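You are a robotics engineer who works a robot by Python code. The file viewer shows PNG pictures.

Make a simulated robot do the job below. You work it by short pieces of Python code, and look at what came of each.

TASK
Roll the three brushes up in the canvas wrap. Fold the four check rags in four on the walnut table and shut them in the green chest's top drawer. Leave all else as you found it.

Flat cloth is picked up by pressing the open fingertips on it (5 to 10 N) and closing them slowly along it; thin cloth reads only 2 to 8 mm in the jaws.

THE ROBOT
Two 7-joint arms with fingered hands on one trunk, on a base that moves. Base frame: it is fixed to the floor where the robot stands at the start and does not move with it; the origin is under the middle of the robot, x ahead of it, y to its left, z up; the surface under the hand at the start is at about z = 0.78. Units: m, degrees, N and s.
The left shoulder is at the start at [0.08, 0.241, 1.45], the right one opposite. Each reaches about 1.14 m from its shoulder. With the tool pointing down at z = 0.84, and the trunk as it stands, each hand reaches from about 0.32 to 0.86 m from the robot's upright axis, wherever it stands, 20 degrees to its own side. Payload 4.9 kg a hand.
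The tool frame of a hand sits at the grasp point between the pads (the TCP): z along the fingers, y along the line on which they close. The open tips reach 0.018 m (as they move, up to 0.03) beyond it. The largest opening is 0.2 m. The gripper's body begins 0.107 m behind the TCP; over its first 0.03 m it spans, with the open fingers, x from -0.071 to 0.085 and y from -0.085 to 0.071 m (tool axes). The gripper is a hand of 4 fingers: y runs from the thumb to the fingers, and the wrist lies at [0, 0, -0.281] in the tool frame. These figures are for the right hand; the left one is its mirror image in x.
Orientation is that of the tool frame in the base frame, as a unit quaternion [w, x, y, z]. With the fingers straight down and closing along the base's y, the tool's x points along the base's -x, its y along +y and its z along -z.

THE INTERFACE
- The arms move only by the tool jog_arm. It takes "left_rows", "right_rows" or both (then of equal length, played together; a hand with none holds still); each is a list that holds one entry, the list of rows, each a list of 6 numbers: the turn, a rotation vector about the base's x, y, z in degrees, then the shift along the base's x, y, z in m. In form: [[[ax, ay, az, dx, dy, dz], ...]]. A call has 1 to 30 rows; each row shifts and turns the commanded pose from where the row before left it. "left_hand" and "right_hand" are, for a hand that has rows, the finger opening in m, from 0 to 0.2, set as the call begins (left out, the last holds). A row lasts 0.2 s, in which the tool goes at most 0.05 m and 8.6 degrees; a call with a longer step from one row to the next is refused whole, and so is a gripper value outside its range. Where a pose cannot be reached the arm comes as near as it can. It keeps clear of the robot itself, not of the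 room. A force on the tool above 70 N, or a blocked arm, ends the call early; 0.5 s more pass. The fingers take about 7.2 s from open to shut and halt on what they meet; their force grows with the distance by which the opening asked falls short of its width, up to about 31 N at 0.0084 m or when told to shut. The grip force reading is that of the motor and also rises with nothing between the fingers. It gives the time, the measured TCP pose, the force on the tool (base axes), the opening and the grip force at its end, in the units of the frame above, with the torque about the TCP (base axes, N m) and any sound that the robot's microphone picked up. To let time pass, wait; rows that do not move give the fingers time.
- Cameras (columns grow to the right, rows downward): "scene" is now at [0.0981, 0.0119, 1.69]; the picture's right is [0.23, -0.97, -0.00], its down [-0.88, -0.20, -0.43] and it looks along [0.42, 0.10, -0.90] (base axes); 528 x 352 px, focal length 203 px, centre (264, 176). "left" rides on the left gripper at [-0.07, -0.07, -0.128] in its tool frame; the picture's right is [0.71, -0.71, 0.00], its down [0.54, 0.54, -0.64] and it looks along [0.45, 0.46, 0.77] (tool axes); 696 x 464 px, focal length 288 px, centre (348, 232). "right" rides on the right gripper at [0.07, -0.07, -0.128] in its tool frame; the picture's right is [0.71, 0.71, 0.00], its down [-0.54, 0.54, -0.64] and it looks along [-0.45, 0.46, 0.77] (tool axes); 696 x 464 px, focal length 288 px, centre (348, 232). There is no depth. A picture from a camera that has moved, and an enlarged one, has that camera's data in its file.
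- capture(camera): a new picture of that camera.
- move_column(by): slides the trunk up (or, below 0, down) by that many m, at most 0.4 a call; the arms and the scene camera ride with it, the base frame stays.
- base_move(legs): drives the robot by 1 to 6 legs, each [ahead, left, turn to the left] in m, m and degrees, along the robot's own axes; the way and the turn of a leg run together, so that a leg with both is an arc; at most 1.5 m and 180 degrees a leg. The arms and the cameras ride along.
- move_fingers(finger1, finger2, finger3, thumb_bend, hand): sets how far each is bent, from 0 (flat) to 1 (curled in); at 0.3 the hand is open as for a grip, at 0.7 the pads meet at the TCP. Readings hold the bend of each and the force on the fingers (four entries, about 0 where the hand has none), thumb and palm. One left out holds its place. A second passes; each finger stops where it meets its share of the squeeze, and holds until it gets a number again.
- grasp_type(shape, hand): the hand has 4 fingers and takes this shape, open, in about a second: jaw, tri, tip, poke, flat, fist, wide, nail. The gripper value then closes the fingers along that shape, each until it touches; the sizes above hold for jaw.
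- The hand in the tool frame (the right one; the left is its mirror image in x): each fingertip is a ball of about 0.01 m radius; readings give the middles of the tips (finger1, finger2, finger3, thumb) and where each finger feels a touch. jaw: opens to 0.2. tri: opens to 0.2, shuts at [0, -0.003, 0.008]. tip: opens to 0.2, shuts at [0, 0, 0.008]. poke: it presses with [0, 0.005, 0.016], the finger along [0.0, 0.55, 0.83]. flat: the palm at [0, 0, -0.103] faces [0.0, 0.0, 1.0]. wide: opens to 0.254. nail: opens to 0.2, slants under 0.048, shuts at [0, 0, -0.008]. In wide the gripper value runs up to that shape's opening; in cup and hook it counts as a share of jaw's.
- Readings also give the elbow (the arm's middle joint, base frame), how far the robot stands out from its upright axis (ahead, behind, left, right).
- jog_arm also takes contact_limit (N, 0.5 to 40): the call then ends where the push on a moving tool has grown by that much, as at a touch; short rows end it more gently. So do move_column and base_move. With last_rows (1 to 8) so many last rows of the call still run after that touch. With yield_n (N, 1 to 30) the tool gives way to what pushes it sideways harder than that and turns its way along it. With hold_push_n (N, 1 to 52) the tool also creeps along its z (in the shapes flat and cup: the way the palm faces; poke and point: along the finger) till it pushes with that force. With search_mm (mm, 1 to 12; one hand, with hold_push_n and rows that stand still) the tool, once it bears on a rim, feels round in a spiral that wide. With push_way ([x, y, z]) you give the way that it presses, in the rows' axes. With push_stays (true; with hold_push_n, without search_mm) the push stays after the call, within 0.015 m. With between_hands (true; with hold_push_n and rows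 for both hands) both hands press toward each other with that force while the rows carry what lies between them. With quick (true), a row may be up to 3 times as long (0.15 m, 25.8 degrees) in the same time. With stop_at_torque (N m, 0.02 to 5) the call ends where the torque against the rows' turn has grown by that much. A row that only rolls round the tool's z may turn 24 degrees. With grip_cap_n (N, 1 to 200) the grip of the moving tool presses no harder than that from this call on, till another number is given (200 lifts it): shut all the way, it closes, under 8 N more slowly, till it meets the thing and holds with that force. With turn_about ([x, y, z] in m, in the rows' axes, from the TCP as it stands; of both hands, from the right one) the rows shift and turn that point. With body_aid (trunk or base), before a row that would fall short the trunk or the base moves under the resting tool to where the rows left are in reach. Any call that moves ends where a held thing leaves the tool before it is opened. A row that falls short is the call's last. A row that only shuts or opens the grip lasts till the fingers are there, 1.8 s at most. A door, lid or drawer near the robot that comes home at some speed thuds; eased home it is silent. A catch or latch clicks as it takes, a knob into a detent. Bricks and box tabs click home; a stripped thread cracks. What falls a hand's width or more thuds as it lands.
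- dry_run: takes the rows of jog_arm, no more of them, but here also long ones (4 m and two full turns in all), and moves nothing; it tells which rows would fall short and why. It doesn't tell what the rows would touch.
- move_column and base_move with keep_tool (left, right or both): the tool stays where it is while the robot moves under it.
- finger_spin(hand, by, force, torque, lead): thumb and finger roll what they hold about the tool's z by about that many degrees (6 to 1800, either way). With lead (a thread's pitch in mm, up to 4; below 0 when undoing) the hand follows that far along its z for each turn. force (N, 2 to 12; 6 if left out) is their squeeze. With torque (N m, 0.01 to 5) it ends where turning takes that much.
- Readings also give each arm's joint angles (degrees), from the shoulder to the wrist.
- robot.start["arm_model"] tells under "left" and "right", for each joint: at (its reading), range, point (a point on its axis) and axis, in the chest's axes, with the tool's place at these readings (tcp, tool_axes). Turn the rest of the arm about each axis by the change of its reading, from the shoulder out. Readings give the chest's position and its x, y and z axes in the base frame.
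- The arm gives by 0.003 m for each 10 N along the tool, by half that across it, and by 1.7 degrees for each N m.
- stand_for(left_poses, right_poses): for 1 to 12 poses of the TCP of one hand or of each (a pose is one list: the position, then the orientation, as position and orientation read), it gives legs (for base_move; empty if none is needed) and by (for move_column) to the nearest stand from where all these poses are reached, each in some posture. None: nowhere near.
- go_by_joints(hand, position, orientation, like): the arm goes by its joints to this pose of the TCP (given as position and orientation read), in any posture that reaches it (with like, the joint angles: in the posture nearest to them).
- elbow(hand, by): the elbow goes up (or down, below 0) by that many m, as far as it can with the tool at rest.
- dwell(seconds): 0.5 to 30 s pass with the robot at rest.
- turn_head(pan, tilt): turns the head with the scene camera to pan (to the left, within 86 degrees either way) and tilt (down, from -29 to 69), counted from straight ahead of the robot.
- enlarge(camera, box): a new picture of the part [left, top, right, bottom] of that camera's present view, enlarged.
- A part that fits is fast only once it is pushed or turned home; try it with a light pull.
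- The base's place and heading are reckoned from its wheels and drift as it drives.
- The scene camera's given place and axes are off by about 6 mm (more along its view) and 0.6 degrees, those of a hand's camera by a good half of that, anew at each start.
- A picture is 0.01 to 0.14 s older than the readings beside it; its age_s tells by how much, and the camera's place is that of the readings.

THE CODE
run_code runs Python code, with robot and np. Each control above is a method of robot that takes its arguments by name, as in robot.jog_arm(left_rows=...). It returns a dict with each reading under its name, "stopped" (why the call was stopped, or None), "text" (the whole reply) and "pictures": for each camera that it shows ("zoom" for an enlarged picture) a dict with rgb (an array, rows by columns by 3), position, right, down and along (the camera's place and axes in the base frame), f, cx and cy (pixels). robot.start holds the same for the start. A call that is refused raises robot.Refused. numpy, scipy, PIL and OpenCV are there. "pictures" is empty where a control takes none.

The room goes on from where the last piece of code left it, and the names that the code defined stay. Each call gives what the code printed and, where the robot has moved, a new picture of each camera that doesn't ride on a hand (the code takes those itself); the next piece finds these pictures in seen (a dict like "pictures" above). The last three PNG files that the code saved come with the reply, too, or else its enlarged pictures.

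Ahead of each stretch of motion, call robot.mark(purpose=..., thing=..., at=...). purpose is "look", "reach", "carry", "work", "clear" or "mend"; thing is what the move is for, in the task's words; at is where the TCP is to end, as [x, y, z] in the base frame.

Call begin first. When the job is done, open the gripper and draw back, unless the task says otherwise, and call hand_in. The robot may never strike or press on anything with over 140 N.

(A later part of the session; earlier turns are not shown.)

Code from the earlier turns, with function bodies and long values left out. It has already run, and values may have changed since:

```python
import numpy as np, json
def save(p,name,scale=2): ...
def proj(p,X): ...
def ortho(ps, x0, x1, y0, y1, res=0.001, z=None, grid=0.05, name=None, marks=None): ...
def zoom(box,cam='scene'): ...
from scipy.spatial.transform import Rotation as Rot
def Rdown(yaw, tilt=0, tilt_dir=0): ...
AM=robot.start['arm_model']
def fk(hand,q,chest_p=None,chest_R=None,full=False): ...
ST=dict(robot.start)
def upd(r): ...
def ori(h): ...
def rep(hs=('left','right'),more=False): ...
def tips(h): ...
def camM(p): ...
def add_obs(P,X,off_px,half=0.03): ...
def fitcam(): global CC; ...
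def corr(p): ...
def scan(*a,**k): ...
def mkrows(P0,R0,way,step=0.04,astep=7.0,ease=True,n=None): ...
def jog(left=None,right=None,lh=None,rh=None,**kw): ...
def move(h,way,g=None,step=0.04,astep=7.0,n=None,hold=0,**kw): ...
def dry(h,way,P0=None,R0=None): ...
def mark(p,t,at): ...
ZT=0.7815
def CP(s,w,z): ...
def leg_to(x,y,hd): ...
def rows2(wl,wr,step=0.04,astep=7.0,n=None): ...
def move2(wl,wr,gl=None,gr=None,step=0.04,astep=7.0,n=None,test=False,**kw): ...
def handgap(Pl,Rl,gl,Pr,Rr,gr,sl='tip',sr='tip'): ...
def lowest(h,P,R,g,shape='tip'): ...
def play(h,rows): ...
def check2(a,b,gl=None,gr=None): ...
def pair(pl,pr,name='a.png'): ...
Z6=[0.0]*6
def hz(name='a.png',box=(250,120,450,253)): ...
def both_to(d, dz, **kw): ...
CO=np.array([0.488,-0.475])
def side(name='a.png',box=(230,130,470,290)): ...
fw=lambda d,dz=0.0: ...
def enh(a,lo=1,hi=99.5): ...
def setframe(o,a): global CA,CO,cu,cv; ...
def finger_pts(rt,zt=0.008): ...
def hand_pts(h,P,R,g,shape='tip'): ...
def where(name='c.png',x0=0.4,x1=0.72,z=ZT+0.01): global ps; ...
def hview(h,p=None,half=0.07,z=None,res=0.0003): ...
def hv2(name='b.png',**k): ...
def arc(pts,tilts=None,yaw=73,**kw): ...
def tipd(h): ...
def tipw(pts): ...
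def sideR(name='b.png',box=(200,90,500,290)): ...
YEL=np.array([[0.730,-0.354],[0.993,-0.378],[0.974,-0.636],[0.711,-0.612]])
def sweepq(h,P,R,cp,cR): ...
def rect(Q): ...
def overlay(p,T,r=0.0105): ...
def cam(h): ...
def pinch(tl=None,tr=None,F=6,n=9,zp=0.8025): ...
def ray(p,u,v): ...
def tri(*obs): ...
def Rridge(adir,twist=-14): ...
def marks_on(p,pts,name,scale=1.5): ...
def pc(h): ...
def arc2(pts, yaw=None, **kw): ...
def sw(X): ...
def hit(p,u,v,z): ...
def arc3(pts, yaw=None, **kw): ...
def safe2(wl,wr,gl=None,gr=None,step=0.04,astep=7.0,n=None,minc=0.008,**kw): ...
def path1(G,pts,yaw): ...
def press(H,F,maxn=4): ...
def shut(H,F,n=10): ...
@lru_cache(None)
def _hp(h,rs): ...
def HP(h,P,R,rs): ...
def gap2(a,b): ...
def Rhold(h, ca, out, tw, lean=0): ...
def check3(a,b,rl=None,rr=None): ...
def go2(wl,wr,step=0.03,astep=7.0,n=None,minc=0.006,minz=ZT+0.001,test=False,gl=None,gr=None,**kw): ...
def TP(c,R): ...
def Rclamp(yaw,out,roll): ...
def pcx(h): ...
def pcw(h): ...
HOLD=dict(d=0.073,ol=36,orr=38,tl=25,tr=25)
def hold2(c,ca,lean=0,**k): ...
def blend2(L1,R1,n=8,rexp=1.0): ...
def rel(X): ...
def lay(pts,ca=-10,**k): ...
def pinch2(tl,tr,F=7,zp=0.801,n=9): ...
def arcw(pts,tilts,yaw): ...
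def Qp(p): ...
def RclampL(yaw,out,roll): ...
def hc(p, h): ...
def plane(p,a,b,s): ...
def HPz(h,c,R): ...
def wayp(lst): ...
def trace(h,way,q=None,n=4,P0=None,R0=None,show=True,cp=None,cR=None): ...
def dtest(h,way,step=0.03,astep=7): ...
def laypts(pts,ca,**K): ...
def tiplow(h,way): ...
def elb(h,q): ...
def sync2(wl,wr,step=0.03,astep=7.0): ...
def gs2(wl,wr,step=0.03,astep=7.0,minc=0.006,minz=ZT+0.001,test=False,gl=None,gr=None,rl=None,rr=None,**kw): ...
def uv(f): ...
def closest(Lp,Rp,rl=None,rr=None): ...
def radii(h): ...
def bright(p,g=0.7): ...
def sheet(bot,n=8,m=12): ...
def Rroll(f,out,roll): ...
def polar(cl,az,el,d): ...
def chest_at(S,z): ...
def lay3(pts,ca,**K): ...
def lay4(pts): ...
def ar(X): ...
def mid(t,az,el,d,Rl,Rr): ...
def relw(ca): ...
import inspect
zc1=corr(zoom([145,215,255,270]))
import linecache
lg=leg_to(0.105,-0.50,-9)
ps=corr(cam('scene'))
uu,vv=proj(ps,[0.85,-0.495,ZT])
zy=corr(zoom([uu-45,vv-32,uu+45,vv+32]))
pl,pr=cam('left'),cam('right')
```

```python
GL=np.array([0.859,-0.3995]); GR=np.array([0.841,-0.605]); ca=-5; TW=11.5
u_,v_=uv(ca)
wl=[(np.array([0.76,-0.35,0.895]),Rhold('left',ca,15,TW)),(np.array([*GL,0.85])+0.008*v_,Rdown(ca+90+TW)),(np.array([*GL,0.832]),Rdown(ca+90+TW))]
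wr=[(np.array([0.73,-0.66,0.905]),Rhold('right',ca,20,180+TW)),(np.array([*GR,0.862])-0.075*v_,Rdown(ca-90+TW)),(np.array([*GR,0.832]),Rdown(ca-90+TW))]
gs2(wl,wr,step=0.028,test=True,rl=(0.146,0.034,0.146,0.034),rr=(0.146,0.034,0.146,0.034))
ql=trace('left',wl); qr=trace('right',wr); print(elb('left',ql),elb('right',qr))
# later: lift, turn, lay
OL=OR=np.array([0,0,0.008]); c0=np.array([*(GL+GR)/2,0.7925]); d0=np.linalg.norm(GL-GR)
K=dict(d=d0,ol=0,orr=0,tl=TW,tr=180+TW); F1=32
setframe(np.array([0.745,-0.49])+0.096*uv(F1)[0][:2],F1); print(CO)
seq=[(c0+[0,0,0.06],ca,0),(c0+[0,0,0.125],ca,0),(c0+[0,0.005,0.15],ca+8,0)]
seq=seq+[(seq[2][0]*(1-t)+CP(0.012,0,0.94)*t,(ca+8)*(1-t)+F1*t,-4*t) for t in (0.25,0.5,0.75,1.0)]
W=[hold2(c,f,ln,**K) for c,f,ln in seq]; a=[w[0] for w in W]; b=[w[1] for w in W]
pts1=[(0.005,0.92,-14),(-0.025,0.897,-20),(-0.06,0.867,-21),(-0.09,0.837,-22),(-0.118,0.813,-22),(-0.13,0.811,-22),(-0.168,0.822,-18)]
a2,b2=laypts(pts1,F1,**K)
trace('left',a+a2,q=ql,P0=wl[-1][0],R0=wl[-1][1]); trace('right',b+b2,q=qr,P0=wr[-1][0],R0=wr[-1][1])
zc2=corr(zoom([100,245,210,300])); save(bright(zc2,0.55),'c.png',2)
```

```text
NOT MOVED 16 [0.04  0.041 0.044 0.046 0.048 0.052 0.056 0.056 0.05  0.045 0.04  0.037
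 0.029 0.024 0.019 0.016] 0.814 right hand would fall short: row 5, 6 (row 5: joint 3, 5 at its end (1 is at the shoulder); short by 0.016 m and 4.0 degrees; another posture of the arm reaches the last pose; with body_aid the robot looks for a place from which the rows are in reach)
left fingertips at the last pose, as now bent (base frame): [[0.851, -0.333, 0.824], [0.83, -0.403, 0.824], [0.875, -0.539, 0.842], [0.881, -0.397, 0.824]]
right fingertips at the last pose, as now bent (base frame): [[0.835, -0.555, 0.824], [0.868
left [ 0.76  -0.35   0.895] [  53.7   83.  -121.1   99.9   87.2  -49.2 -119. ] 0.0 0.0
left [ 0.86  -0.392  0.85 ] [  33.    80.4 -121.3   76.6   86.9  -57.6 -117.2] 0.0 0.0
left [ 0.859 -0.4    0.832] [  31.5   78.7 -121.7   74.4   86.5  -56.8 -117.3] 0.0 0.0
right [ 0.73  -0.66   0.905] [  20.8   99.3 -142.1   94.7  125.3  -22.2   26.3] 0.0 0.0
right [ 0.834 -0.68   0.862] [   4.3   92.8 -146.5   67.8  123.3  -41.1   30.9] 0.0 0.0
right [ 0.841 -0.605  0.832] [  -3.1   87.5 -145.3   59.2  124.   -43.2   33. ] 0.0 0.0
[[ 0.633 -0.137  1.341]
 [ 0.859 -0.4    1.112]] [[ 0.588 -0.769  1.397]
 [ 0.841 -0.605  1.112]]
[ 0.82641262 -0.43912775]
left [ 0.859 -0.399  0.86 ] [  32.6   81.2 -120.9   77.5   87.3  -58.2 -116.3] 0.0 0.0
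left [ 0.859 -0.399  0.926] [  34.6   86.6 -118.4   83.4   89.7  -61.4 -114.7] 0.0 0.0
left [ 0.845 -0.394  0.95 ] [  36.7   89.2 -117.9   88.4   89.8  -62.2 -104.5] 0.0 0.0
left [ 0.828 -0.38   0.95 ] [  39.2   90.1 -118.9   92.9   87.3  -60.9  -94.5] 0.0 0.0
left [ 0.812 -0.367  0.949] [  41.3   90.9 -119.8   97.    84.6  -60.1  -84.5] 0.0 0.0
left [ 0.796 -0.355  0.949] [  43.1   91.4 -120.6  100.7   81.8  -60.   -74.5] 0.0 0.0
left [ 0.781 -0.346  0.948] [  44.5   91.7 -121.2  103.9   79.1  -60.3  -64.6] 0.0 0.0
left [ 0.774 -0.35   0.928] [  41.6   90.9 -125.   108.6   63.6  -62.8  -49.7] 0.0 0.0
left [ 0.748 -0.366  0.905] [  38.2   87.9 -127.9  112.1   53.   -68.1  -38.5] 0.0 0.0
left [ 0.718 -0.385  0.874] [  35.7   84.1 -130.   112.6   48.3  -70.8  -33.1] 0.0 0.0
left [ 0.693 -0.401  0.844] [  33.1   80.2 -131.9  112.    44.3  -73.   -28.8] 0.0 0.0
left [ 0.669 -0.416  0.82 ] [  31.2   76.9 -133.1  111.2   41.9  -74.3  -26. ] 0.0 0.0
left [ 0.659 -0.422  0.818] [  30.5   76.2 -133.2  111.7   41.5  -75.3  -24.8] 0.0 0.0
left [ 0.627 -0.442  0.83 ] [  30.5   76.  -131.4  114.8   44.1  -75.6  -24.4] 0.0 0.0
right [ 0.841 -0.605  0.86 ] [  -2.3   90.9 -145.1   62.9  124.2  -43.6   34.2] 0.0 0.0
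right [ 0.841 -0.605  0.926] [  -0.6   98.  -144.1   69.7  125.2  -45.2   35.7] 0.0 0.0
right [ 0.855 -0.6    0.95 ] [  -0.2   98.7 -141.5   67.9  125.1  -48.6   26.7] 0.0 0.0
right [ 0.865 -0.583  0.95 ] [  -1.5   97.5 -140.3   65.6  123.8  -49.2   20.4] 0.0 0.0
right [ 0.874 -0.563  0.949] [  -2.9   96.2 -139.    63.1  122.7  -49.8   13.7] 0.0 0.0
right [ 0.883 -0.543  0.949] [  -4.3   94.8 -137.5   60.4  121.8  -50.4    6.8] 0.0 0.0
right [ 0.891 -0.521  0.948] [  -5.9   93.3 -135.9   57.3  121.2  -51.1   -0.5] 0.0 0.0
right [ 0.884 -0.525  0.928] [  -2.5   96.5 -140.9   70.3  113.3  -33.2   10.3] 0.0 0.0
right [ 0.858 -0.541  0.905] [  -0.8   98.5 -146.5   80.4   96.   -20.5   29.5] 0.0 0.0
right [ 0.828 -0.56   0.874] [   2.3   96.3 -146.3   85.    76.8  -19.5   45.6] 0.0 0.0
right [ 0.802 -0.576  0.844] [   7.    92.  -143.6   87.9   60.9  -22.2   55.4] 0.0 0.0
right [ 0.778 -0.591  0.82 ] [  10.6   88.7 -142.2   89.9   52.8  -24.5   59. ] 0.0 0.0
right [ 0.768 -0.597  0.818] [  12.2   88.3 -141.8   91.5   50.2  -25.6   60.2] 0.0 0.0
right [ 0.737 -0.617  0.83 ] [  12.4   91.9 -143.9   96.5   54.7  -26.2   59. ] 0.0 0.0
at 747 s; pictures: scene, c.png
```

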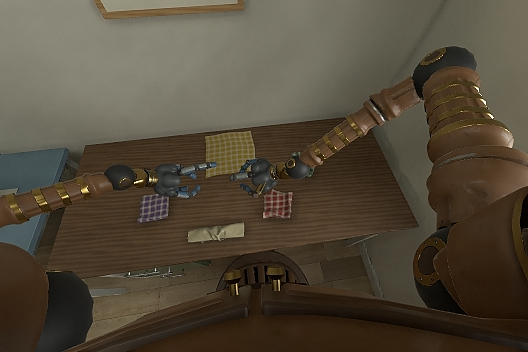

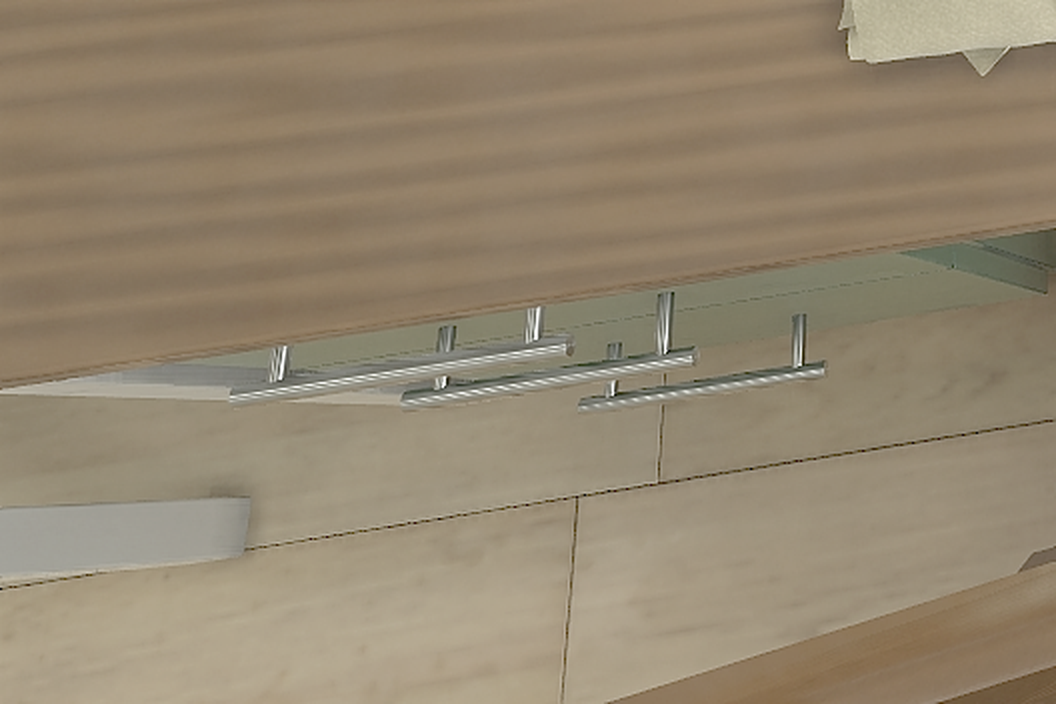

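```python
for w0 in [(np.array([0.72,-0.62,0.90]),Rhold('right',ca,25,180+TW,-12)),(np.array([0.73,-0.63,0.895]),Rhold('right',ca,15,180+TW,-10)),(np.array([0.75,-0.62,0.895]),Rhold('right',ca,25,180+TW,0)),(np.array([0.76,-0.63,0.89]),Rhold('right',ca,20,180+TW,5)),(np.array([0.72,-0.62,0.89]),Rhold('right',ca,10,180+TW,5))]:
    wr=[w0,(np.array([*GR,0.862])-0.075*v_,Rdown(ca-90+TW)),(np.array([*GR,0.832]),Rdown(ca-90+TW))]
    gs2(wl,wr,step=0.028,test=True,rl=(0.146,0.034,0.146,0.034),rr=(0.146,0.034,0.146,0.034))
for k,(a,b) in {'top L':((341,301),(230,398)),'top R':((635,346),(572,345)),'2 L':((435,349),(402,401)),'2 R':((696,390),(696,356)),'3 L':((535,403),(578,406)),'3 R':((757,437),(826,369)),'corner':((948,433),(1047,293))}.items():
    print(k,tri((zc1,a[0]/2,a[1]/2),(zc2,b[0]/2,b[1]/2)))
```

```text
NOT MOVED 15 [0.042 0.046 0.051 0.057 0.063 0.069 0.062 0.055 0.048 0.042 0.037 0.029
 0.024 0.019 0.016] 0.814 right hand would fall short: row 5, 7, 8, 9 (row 5: joint 3, 5 at its end (1 is at the shoulder); short by 0.016 m and 4.0 degrees; another posture of the arm reaches the last pose; with body_aid the robot looks for a place from which the rows are in reach)
left fingertips at the last pose, as now bent (base frame): [[0.851, -0.333, 0.824], [0.83, -0.402, 0.824], [0.875, -0.538, 0.842], [0.881, -0.397, 0.824]]
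right fingertips at the last pose, as now bent (base frame): [[0.835, -0.555, 0.824], 
NOT MOVED 15 [0.04  0.042 0.044 0.047 0.05  0.052 0.052 0.048 0.044 0.04  0.037 0.029
 0.024 0.019 0.016] 0.814 right hand would fall short: row 4, 5, 6, 7, 9 (row 4: joint 3, 5 at its end (1 is at the shoulder); short by 0.025 m and 7.0 degrees; another posture of the arm reaches the last pose; with body_aid the robot looks for a place from which the rows are in reach)
left fingertips at the last pose, as now bent (base frame): [[0.852, -0.333, 0.824], [0.83, -0.403, 0.824], [0.875, -0.539, 0.842], [0.881, -0.397, 0.824]]
right fingertips at the last pose, as now bent (base frame): [[0.835, -0.555, 0.824
NOT MOVED 16 [0.039 0.037 0.034 0.032 0.031 0.03  0.029 0.028 0.029 0.031 0.033 0.036
 0.029 0.024 0.018 0.016] 0.814 every row is in reach

NOT MOVED 16 [0.038 0.034 0.03  0.026 0.022 0.018 0.015 0.014 0.02  0.025 0.03  0.036
 0.029 0.024 0.019 0.016] 0.814 every row is in reach

NOT MOVED 16 [0.039 0.039 0.04  0.043 0.045 0.046 0.047 0.045 0.043 0.04  0.038 0.037
 0.029 0.024 0.019 0.016] 0.814 right hand would fall short: row 3, 4, 5, 6, 7 (row 3: joint 3, 5 at its end (1 is at the shoulder); short by 0.011 m and 4.0 degrees; another posture of the arm reaches the last pose; with body_aid the robot looks for a place from which the rows are in reach)
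left fingertips at the last pose, as now bent (base frame): [[0.852, -0.333, 0.824], [0.83, -0.402, 0.824], [0.875, -0.538, 0.842], [0.881, -0.397, 0.824]]
right fingertips at the last pose, as now bent (base frame): [[0.835, -0.555, 0.824
top L (array([0.3962, 0.1349, 0.574 ]), [0.0, 0.0])
top R (array([ 0.3807, -0.0299,  0.5635]), [0.0004, 0.0004])
2 L (array([0.3994, 0.1374, 0.4033]), [0.0002, 0.0002])
2 R (array([ 0.3811, -0.0329,  0.4076]), [0.0004, 0.0004])
3 L (array([0.4004, 0.1354, 0.1768]), [0.0001, 0.0001])
3 R (array([ 0.3836, -0.0304,  0.1705]), [0.001, 0.001])
corner (array([ 0.4097, -0.1583,  0.0426]), [0.0003, 0.0003])
at 747 s; pictures: scene
```

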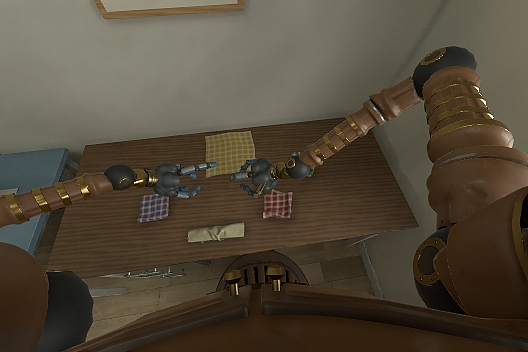

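```python
wr=[(np.array([0.75,-0.625,0.895]),Rhold('right',ca,25,180+TW,0)),(np.array([*GR,0.862])-0.075*v_,Rdown(ca-90+TW)),(np.array([*GR,0.832]),Rdown(ca-90+TW))]
mark('reach','yellow check rag',[*GL,0.8])
r=gs2(wl,wr,step=0.028,gl=0.047,gr=0.047,rl=(0.146,0.034,0.146,0.034),rr=(0.146,0.034,0.146,0.034))
rep(more=True)
pl,pr=cam('left'),cam('right')
a=ortho([bright(pl,0.8)],0.66,1.04,-0.70,-0.30,res=0.0006,z=ZT,marks=[GL,GR],name='a.png')
a=ortho([bright(pr,0.8)],0.66,1.04,-0.70,-0.30,res=0.0006,z=ZT,marks=[GL,GR],name='b.png')
```

```text
t 750.9 stopped None base [0.103, -0.498, -9.1] chest z 1.4507
  left [0.8588, -0.3993, 0.8317] z [-0.  0. -1.] y [-0.99 -0.11 -0.  ] F [-0.5, -2.2, 0.3] gap 0.0462 grip 0.1 ff [0.1, 0.0, 0.1, 0.0, 0.0, 0.1] q [32.3, 79.1, -121.7, 76.2, 85.4, -56.8, -116.0]
    tips [[-0.146, 0.0, -0.0127], [0.0002, 0.033, 0.0073], [0.1454, 0.0002, -0.0146], [0.0001, -0.0336, 0.0073]] bend [0.0, 0.61, 0.0, 0.61] T [0.5, -0.21, 0.27] elbow [0.631, -0.133, 1.345]
  right [0.841, -0.6049, 0.8323] z [ 0. -0. -1.] y [ 0.99  0.12 -0.  ] F [0.4, -0.9, 0.0] gap 0.0446 grip 0.1 ff [0.0, 0.0, 0.1, 0.0, 0.0, 0.0] q [4.8, 81.4, -127.6, 61.5, 100.9, -52.8, 40.3]
    tips [[0.1461, 0.0, -0.0127], [0.0002, 0.0332, 0.0081], [-0.1457, 0.0, -0.0146], [-0.0003, -0.0332, 0.0087]] bend [0.0, 0.61, 0.0, 0.61] T [-0.1, 0.11, 0.08] elbow [0.575, -0.821, 1.359]
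at 751 s; pictures: scene, a.png, b.png
```

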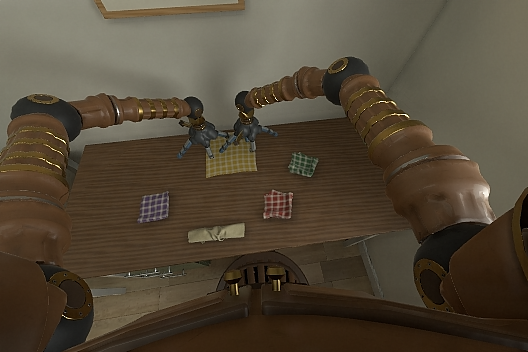

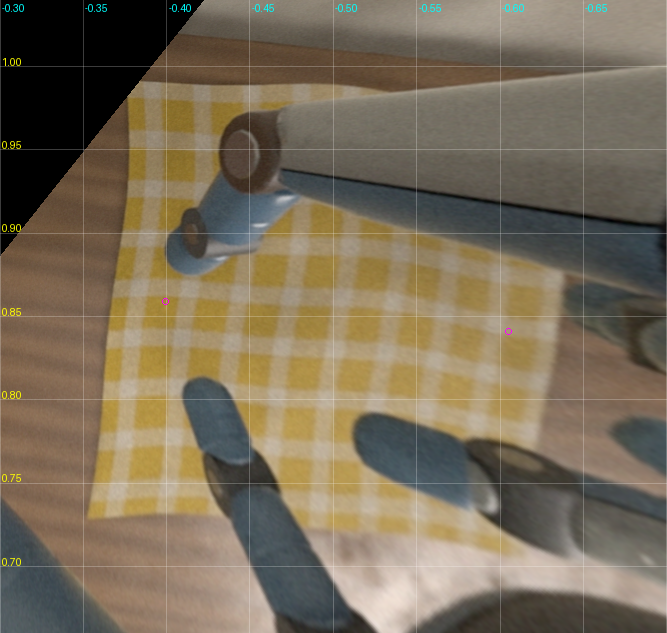

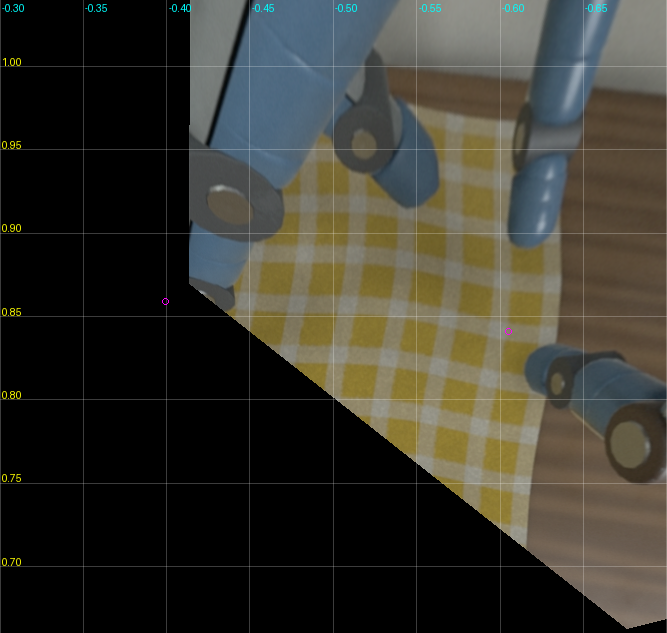

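```python
GL=np.array([0.860,-0.3975]); GR=np.array([0.8395,-0.605])
pinch2(GL,GR,F=7.5,zp=0.8005)
rep()
pl,pr=cam('left'),cam('right'); pair(pl,pr,'a.png')
```

```text
pressed [('left', 0.7995, 7.6), ('right', 0.7996, 6.8)] 0
shut [('left', 0.8006, 7.4, 0.0177, 31.1), ('right', 0.8001, 7.3, 0.018, 31.4)]
t 757.0 stopped None base [0.103, -0.498, -9.1] chest z 1.4507
  left [0.8605, -0.398, 0.8006] z [ 0.  0. -1.] y [-0.99 -0.11 -0.  ] F [-0.7, -1.1, 7.4] gap 0.0 grip 31.1 ff [0.0, 0.1, 0.0, 0.0, 1.3, 0.0] q [30.9, 76.4, -122.7, 71.9, 85.2, -54.9, -117.8]
  right [0.8391, -0.6043, 0.8001] z [ 0. -0. -1.] y [ 0.99  0.12 -0.  ] F [0.2, -0.1, 7.3] gap 0.0 grip 31.4 ff [0.0, 0.0, 0.0, 0.1, 0.0, 0.1] q [4.5, 76.1, -123.8, 56.7, 96.5, -54.2, 38.7]
at 757 s; pictures: scene, a.png
```

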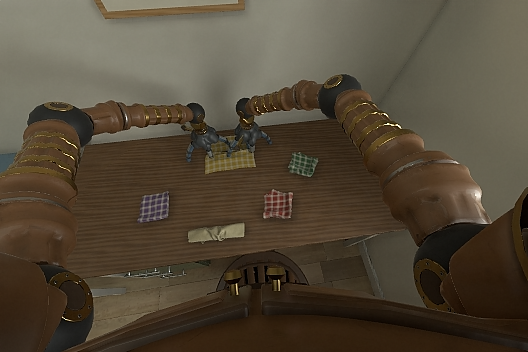

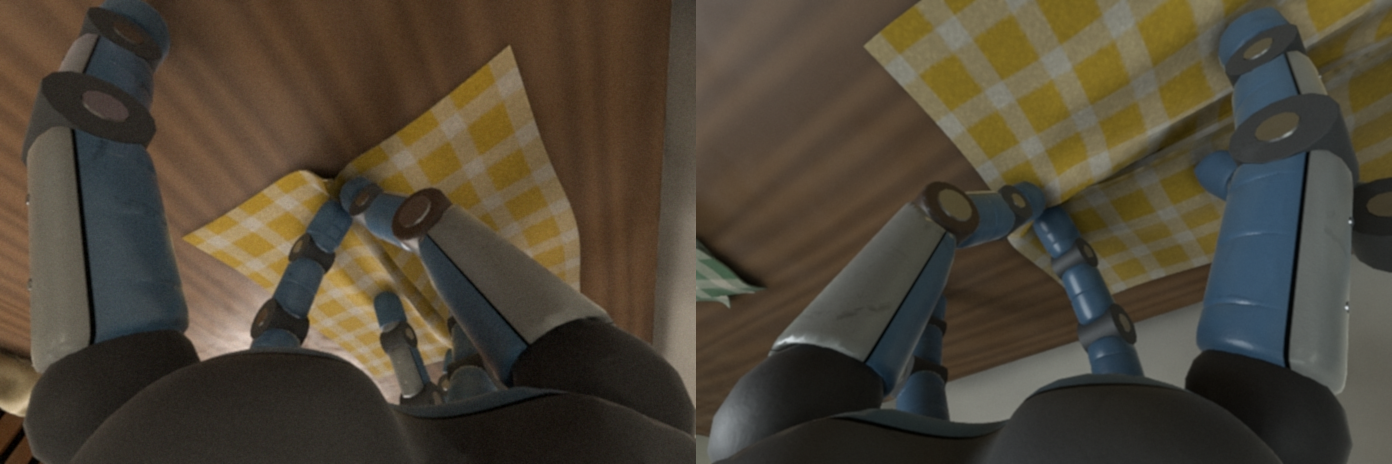

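```python
OL,OR=pcx('left'),pcx('right'); d0=float(np.linalg.norm(pcw('left')-pcw('right'))); c0=(pcw('left')+pcw('right'))/2; print(d0)
dv=pcw('left')-pcw('right'); ca=float(np.degrees(np.arctan2(dv[1],dv[0]))-90); print(ca)
K=dict(d=d0,ol=0,orr=0,tl=TW,tr=180+TW); F1=29
setframe((0.802,-0.44),F1)
seq=[(c0+[0,0,0.06],ca,0),(c0+[0,0,0.125],ca,0),(c0+[-0.008,0.008,0.15],ca+7,0)]
seq=seq+[(seq[2][0]*(1-t)+CP(0.012,0,0.94)*t,(ca+7)*(1-t)+F1*t,-4*t) for t in (0.25,0.5,0.75,1.0)]
W=[hold2(c,f,ln,**K) for c,f,ln in seq]; wl=[w[0] for w in W]; wr=[w[1] for w in W]
print('max x',max(HP('right',P,R,radii('right'))[:,0].max() for P,R in wr),max(HP('left',P,R,radii('left'))[:,0].max() for P,R in wl))
mark('work','yellow check rag',wl[-1][0])
r=gs2(wl,wr,step=0.022,astep=5)
rep(); print(tipd('left'),tipd('right'))
pl,pr=cam('left'),cam('right'); pair(pl,pr,'a.png'); uu,vv=proj(corr(cam('scene')),CP(0,0,0.88)); zs=corr(zoom((uu-50,vv-45,uu+50,vv+35),'scene')); save(bright(zs,0.8),'b.png',1.6)
```

```text
0.20687221694349892
-4.763788301118254
max x 0.9369431263828696 0.9218436006496507
t 760.4 stopped None base [0.103, -0.4979, -9.1] chest z 1.4547
  left [0.7644, -0.3412, 0.947] z [ 0.06  0.03 -1.  ] y [-0.76 -0.65 -0.06] F [-0.2, -1.9, 0.3] gap 0.0 grip 31.4 ff [0.0, 0.0, 0.1, 0.0, 0.0, 0.0] q [46.4, 91.6, -121.5, 107.6, 76.7, -60.4, -65.2]
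  right [0.8621, -0.5249, 0.945] z [ 0.06  0.03 -1.  ] y [0.76 0.65 0.07] F [-1.0, -0.7, -0.9] gap 0.0 grip 31.0 ff [0.1, 0.0, 0.1, 0.0, 0.0, 0.0] q [3.7, 86.6, -117.5, 67.3, 95.8, -59.5, 14.0]
0.0178 0.0178
at 761 s; pictures: scene, a.png, b.png
```

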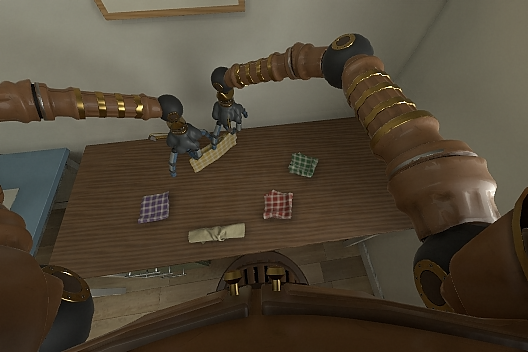

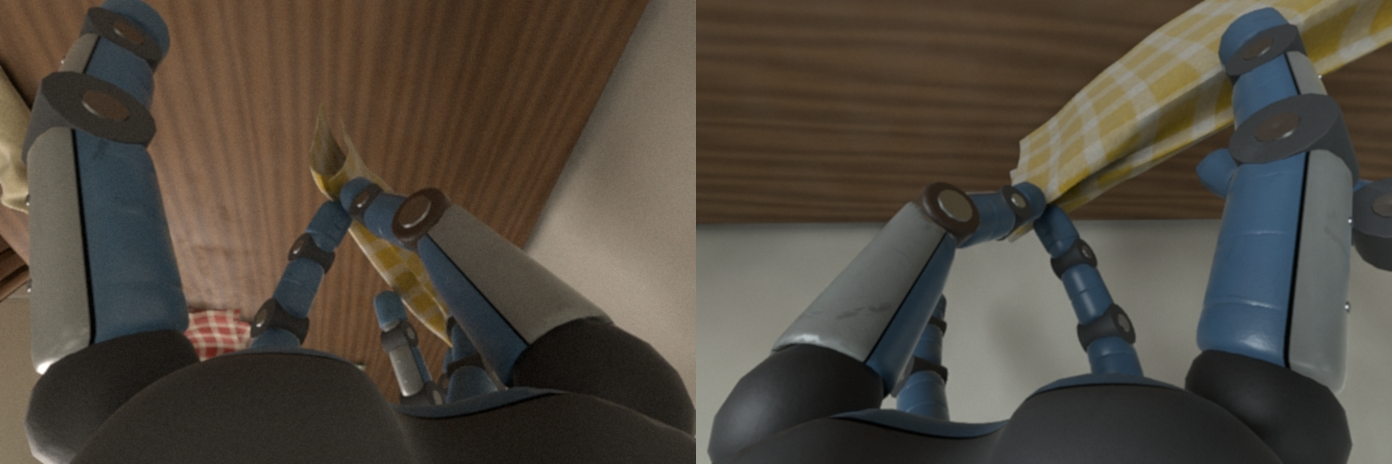

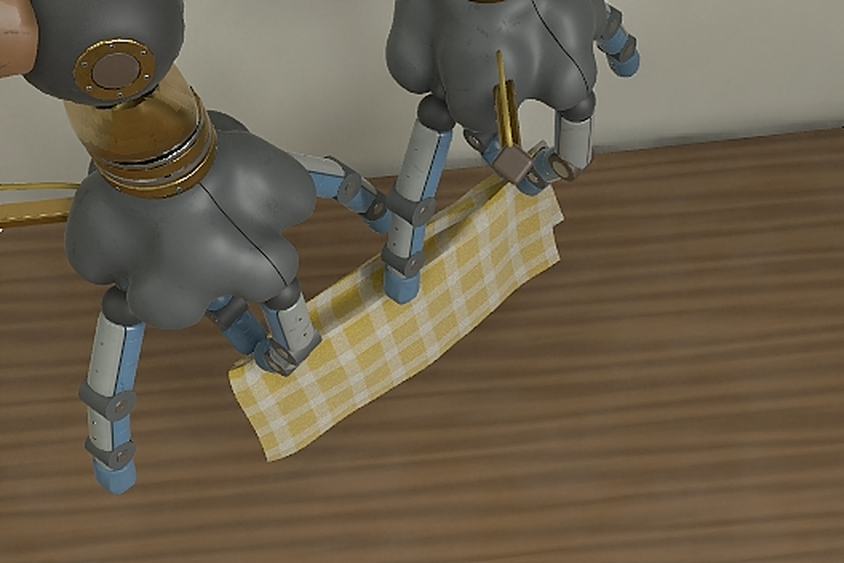

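```python
pts1=[(0.005,0.92,-14),(-0.025,0.897,-20),(-0.06,0.867,-21),(-0.09,0.837,-22),(-0.118,0.813,-22),(-0.13,0.811,-22)]
wl,wr=laypts(pts1,F1,**K)
print(tiplow('left',wl),tiplow('right',wr))
mark('work','yellow check rag',wl[-1][0])
r=gs2(wl,wr,step=0.018,astep=6)
rep(); print(tipd('left'),tipd('right'), tips('left').round(3))
pl,pr=cam('left'),cam('right'); pair(pl,pr,'a.png')
ortho([bright(pl,0.8)],0.55,0.95,-0.70,-0.27,res=0.0006,grid=0.05,z=ZT+0.003,name='b.png');
```

```text
[0.7973 0.7989 0.814  0.8038] [0.794  0.8048 0.8121 0.7978]
t 764.7 stopped None base [0.103, -0.498, -9.1] chest z 1.4546
  left [0.6383, -0.411, 0.8214] z [ 0.33  0.18 -0.93] y [-0.7  -0.61 -0.36] F [-1.0, -2.8, 1.7] gap 0.0 grip 30.7 ff [0.1, 0.1, 0.0, 0.0, 0.1, 0.0] q [33.6, 75.2, -134.8, 116.0, 36.8, -76.7, -25.7]
  right [0.7346, -0.5952, 0.8186] z [ 0.32  0.19 -0.93] y [0.7  0.61 0.37] F [1.2, 1.6, 0.8] gap 0.0 grip 31.1 ff [0.0, 0.1, 0.0, 0.0, 0.0, 0.0] q [22.9, 78.7, -130.2, 97.6, 44.4, -40.4, 53.9]
0.0178 0.0178 [[ 0.567 -0.321  0.807]
 [ 0.631 -0.417  0.809]
 [ 0.714 -0.499  0.825]
 [ 0.645 -0.406  0.814]]
at 765 s; pictures: scene, a.png, b.png
```

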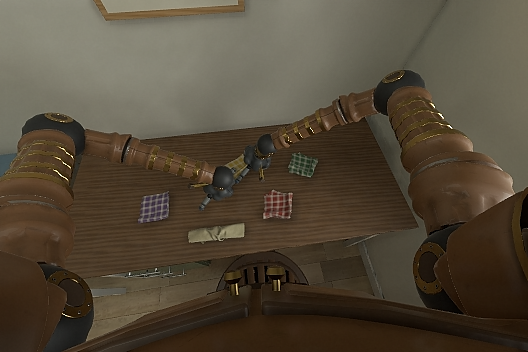

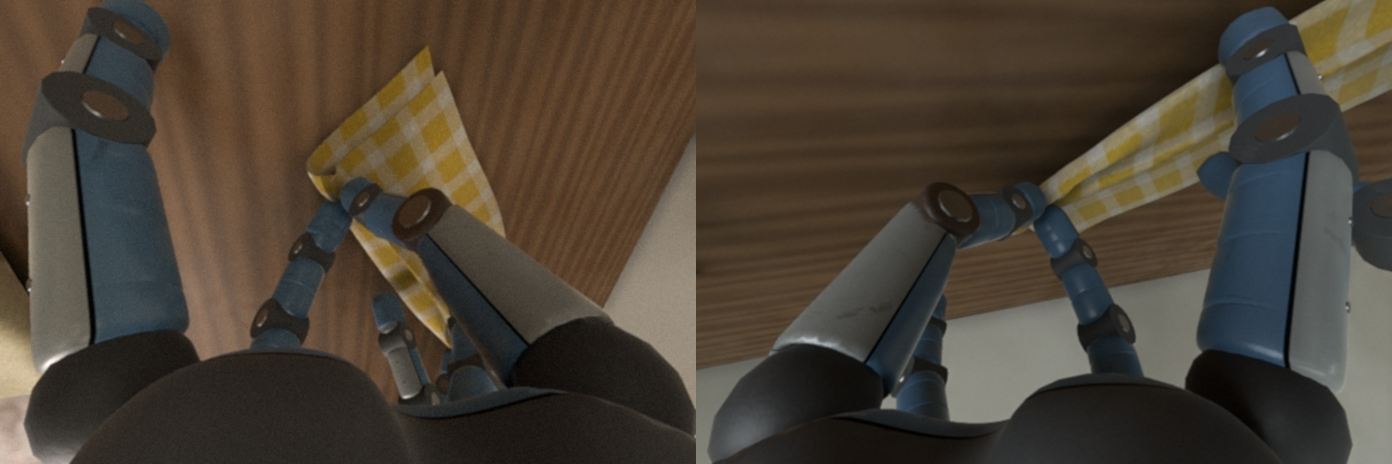

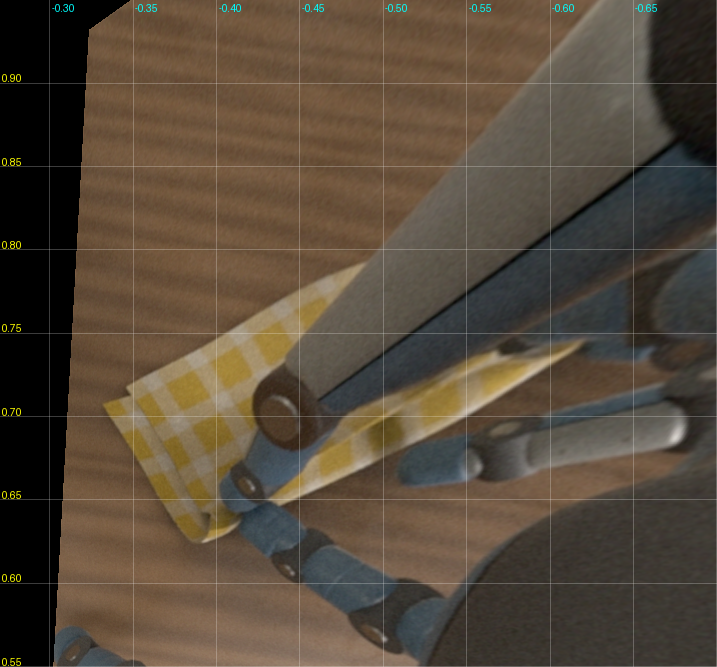

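```python
OL=OR=np.array([0,0,0.008])
mark('clear','yellow check rag',CP(-0.16,0.1,0.87))
jog(left=[Z6]*3,right=[Z6]*3,lh=0.04,rh=0.04)
wl,wr=laypts([(-0.15,0.813,-21),(-0.168,0.822,-18),(-0.165,0.87,-10)],F1,**K)
r=gs2(wl,wr,step=0.014,astep=4,rl=(0.146,0.03,0.146,0.03),rr=(0.146,0.03,0.146,0.03))
rep()
pl,pr=cam('left'),cam('right')
ortho([bright(pl,0.8)],0.55,0.95,-0.70,-0.27,res=0.0006,grid=0.05,z=ZT+0.003,name='a.png');
ortho([bright(pr,0.8)],0.55,0.95,-0.70,-0.27,res=0.0006,grid=0.05,z=ZT+0.003,name='b.png');
uu,vv=proj(corr(cam('scene')),[0.75,-0.48,ZT]); zs=corr(zoom((uu-48,vv-32,uu+48,vv+32),'scene'))
ortho([bright(zs,0.8)],0.55,0.95,-0.70,-0.27,res=0.0006,grid=0.05,z=ZT+0.003,name='c.png');
```

```text
t 768.2 stopped None base [0.103, -0.4979, -9.1] chest z 1.4551
  left [0.6068, -0.4301, 0.8781] z [ 0.15  0.08 -0.98] y [-0.75 -0.64 -0.17] F [-1.0, -0.7, -1.4] gap 0.0403 grip 0.1 ff [0.1, 0.1, 0.0, 0.0, 0.1, 0.1] q [38.1, 79.5, -128.2, 122.4, 50.1, -72.5, -32.6]
  right [0.7067, -0.611, 0.8774] z [ 0.15  0.08 -0.98] y [0.75 0.64 0.17] F [-1.7, 0.1, -0.5] gap 0.0412 grip 0.2 ff [0.1, 0.1, 0.0, 0.0, 0.0, 0.0] q [21.7, 86.5, -127.2, 101.8, 66.8, -48.3, 42.3]
at 768 s; pictures: scene, a.png, b.png, c.png
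```

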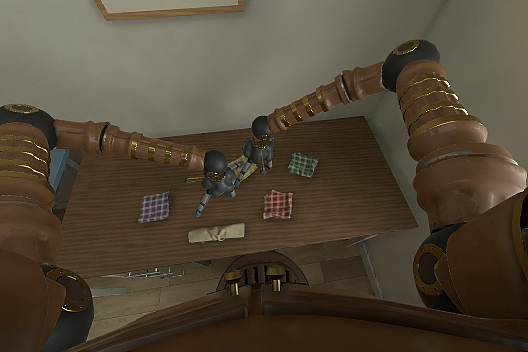

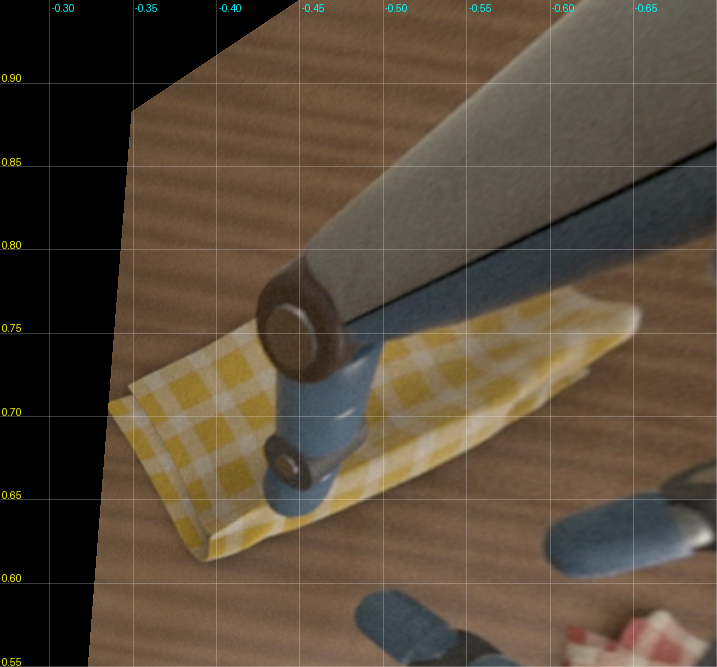

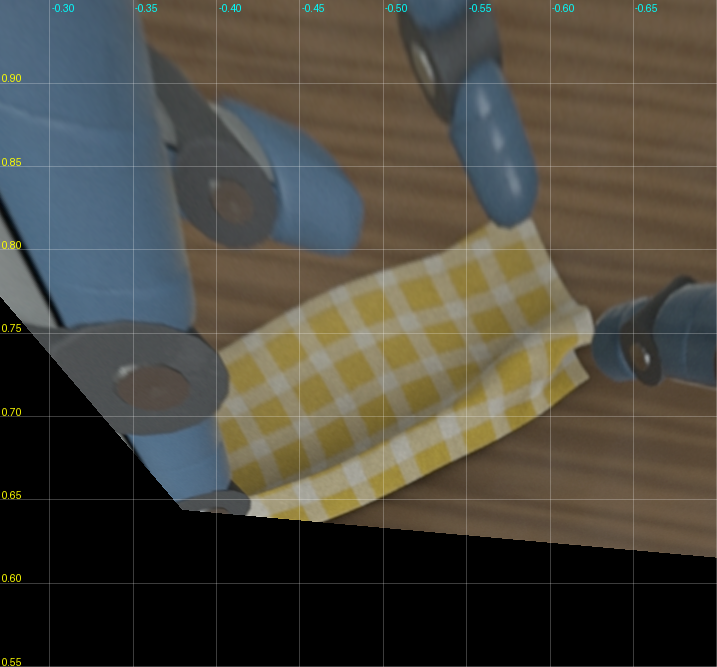

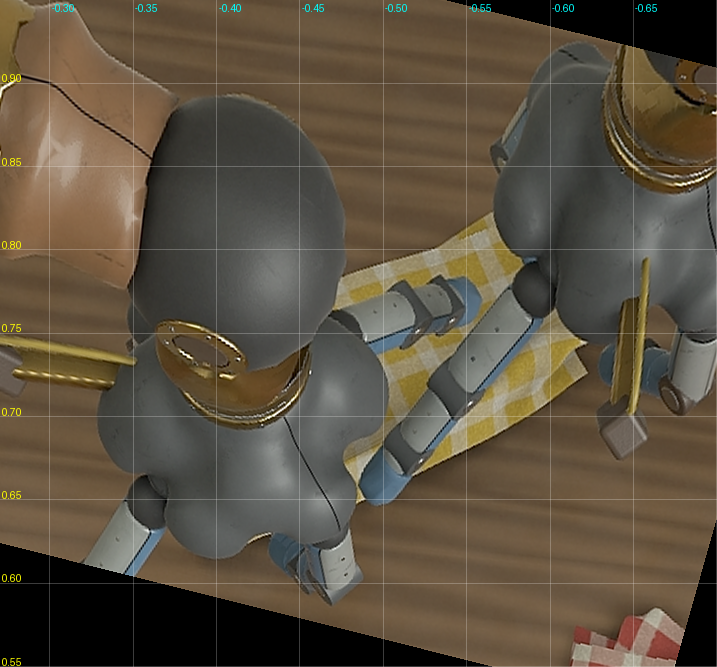

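```python
u0,v0=proj(pr,[0.745,-0.60,ZT+0.01]); print(u0,v0)
zr=hc(zoom((u0-90,v0-120,u0+170,v0+70),'right'),'right'); save(bright(zr,0.7),'a.png',1.5)
u0,v0=proj(pl,[0.68,-0.48,ZT+0.01]); print(u0,v0)
zl=hc(zoom((u0-140,v0-170,u0+200,v0+130),'left'),'left'); save(bright(zl,0.7),'b.png',1.5)
```

```text
351.90714516657687 180.0292839910615
419.6889851635043 202.6392132620105
at 768 s; pictures: a.png, b.png
```

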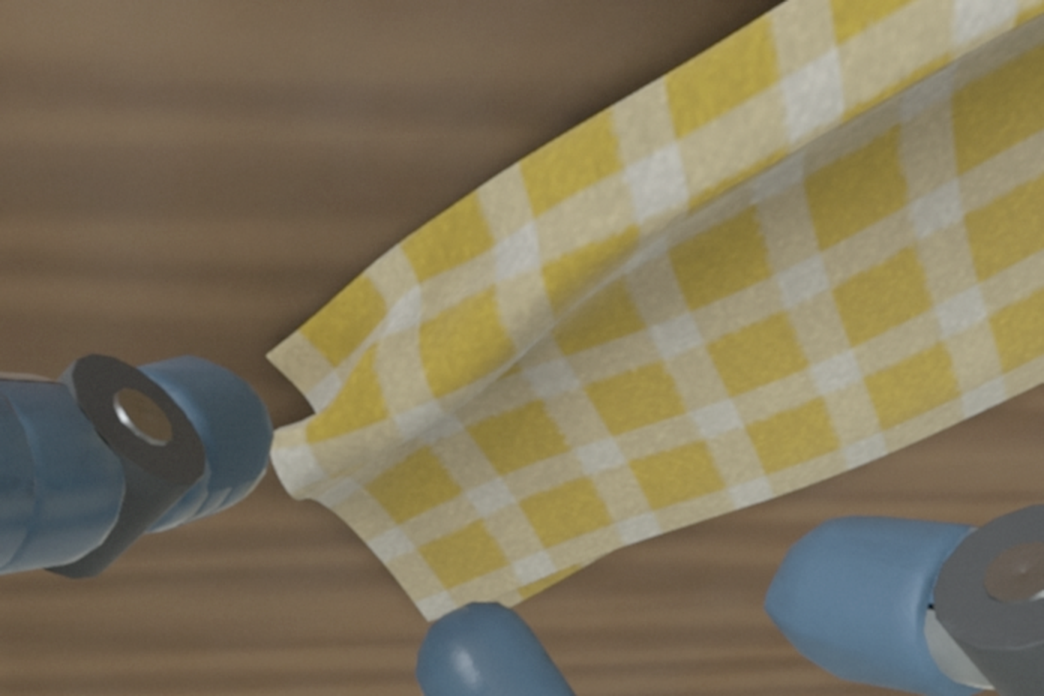

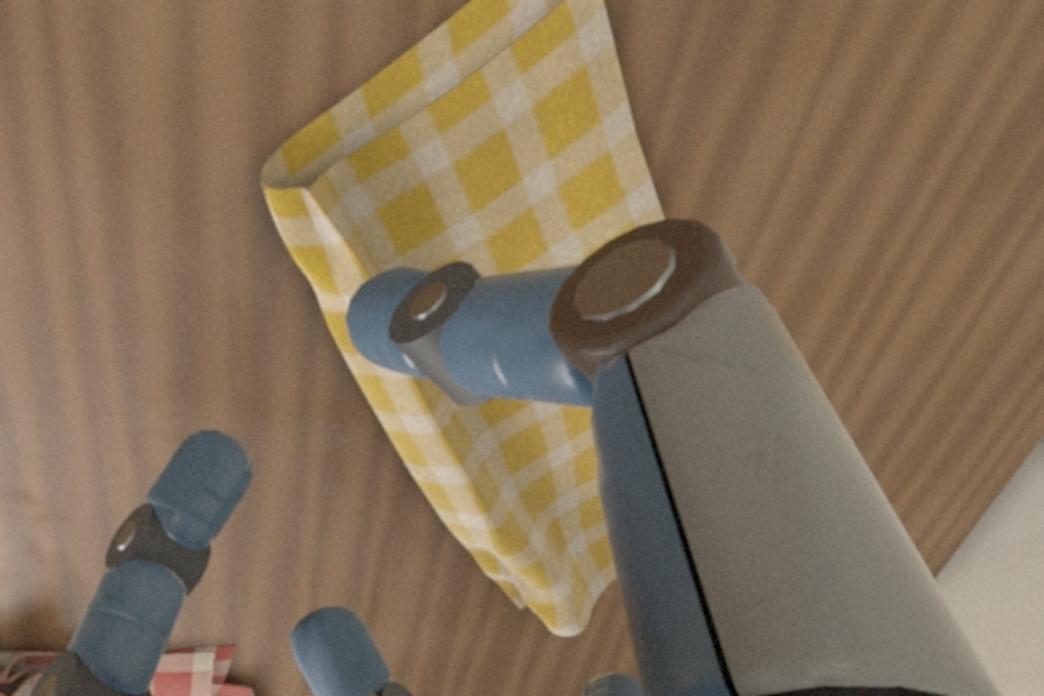

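```python
C=np.array([0.745,-0.4735]); F2=25
def M(p):
    d=Rot.from_euler('z',-16.9,degrees=True).apply([p[0]-0.686,p[1]+0.141,0]); return np.array([C[0]+d[0],C[1]+d[1],p[2]])
wl=[(np.array([0.63,-0.425,0.888]),Rdown(118)),(np.array([0.695,-0.445,0.888]),Rdown(72)),(np.array([*C,0.855]),Rdown(F2))]
wr=[TP((0.715,-0.68,0.905),Rhold('right',22,8,190)),TP(M((0.68,-0.41,0.945)),Rhold('right',-7,30,180)),TP(M((0.615,-0.40,0.97)),Rhold('right',-37,58,180))]
print(wr[1][0],wr[2][0])
gs2(wl,wr,test=True,rr=(0.11,0.042,0.11,0.042)); print(trace('left',wl+[(np.array([*C,0.80]),Rdown(F2))],show=False), elb('right',trace('right',wr,show=False)))
mark('reach','yellow check rag',[*C,0.8])
upd(robot.move_fingers(hand='right',finger1=0.54,finger2=0.575,finger3=0.47,thumb_bend=0.575))
r=gs2(wl,wr,step=0.03,gl=0.047,rr=(0.11,0.042,0.11,0.042))
rep()
pl,pr=cam('left'),cam('right'); pair(pl,pr,'a.png')
ortho([bright(pl,0.8)],0.55,0.95,-0.70,-0.27,res=0.0006,grid=0.05,z=ZT+0.004,name='b.png',marks=[C]);
```

```text
[ 0.66057275 -0.73310883  0.9519282 ] [ 0.59769142 -0.70609311  0.97423935]
NOT MOVED 18 [0.02  0.024 0.031 0.031 0.025 0.026 0.032 0.042 0.055 0.072 0.083 0.094
 0.107 0.119 0.128 0.136 0.145 0.149] 0.837 every row is in reach

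[  24.7   81.3 -131.7   88.1   79.9  -48.7 -165.4] [[ 0.152 -1.148  1.256]
 [ 0.454 -0.897  1.123]]
t 774.2 stopped None base [0.103, -0.4979, -9.1] chest z 1.4554
  left [0.7445, -0.4745, 0.8549] z [ 0. -0. -1.] y [-0.43  0.9  -0.  ] F [-1.8, -1.1, 1.5] gap 0.0459 grip 0.1 ff [0.0, 0.0, 0.0, 0.1, 0.1, 0.0] q [27.8, 85.6, -128.4, 94.9, 80.3, -52.2, -163.7]
  right [0.5972, -0.7058, 0.9748] z [ 0.51  0.67 -0.54] y [ 0.8 -0.6  0. ] F [2.8, -1.0, 0.2] gap 0.0505 grip 0.0 ff [0.0, 0.0, 0.1, 0.1, 0.1, 0.0] q [83.0, 68.3, -129.2, 124.7, 66.2, -17.6, 69.3]
at 774 s; pictures: scene, a.png, b.png
```

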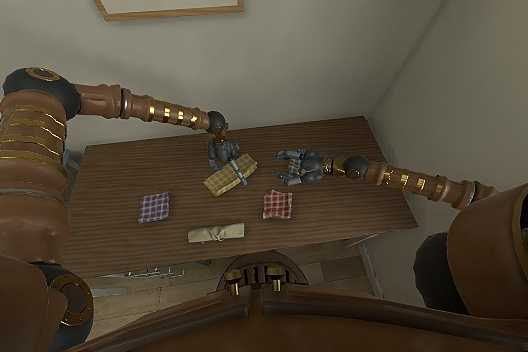

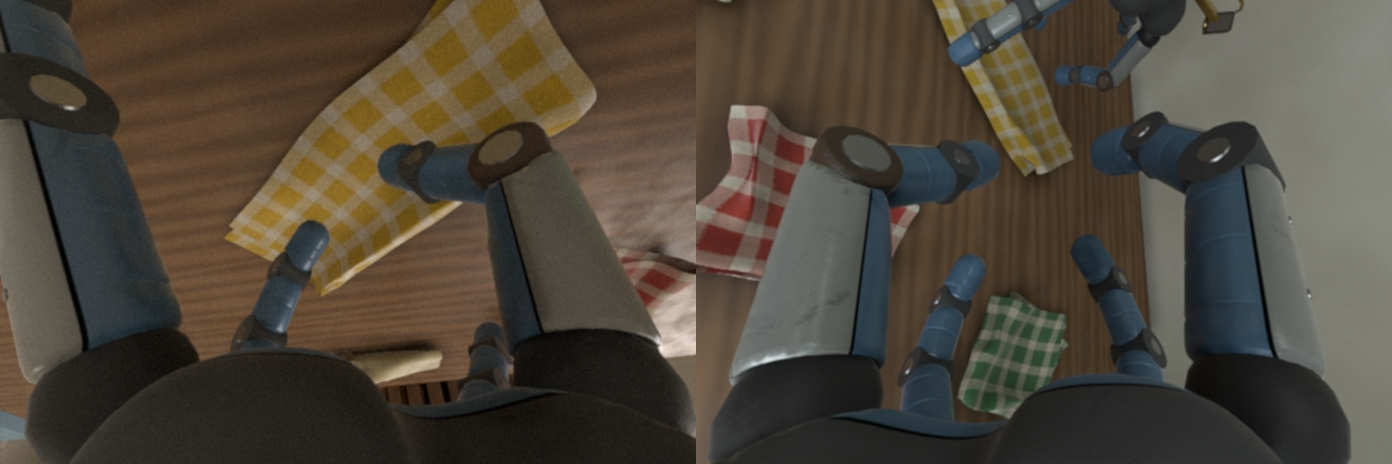

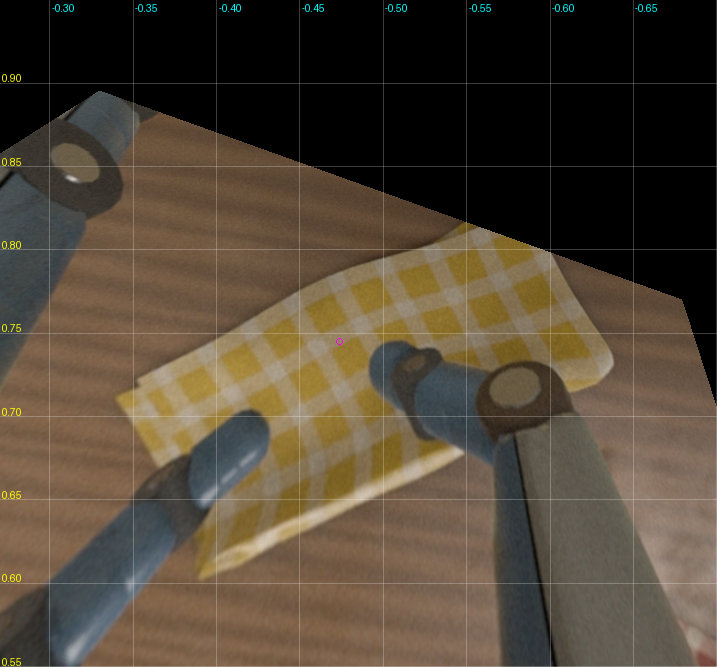

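```python
print(ST['right_elbow'],ST['how far the robot stands out'] if 'how far the robot stands out' in ST else [k for k in ST if 'out' in k])
C=np.array([0.748,-0.4745])
pinch2(C,None,F=8,zp=0.8003)
rep('left',True)
uu,vv=proj(corr(cam('scene')),[0.73,-0.48,ZT])
zl=zoom((200,40,560,300),'left'); zs=corr(zoom((uu-38,vv-30,uu+38,vv+28),'scene')); save(bright(zl,0.8),'a.png',1.3); save(bright(zs,0.8),'b.png',1.6)
```

```text
[0.16, -1.155, 1.266] ['stands out', "left joints allow a turn about the tool's z of", "right joints allow a turn about the tool's z of"]
pressed [('left', 0.7999, 6.7)] 0
shut [('left', 0.7996, 6.9, 0.0191, 31.0)]
t 780.5 stopped None base [0.103, -0.4979, -9.1] chest z 1.4548
  left [0.7481, -0.4736, 0.7996] z [ 0.  0. -1.] y [-0.43  0.9  -0.  ] F [-0.4, 0.2, 6.9] gap 0.0028 grip 31.0 ff [0.0, 0.0, 0.0, 0.0, 0.0, 0.0] q [26.0, 80.4, -130.3, 88.2, 78.7, -49.9, -165.8]
    tips [[-0.1158, 0.0004, 0.0055], [0.0003, 0.0131, 0.0075], [0.1166, -0.0002, 0.0063], [0.0003, -0.006, 0.0068]] bend [0.26, 0.69, 0.26, 0.7] T [0.07, -0.08, 0.17] elbow [0.644, -0.175, 1.354]
at 781 s; pictures: scene, a.png, b.png
```

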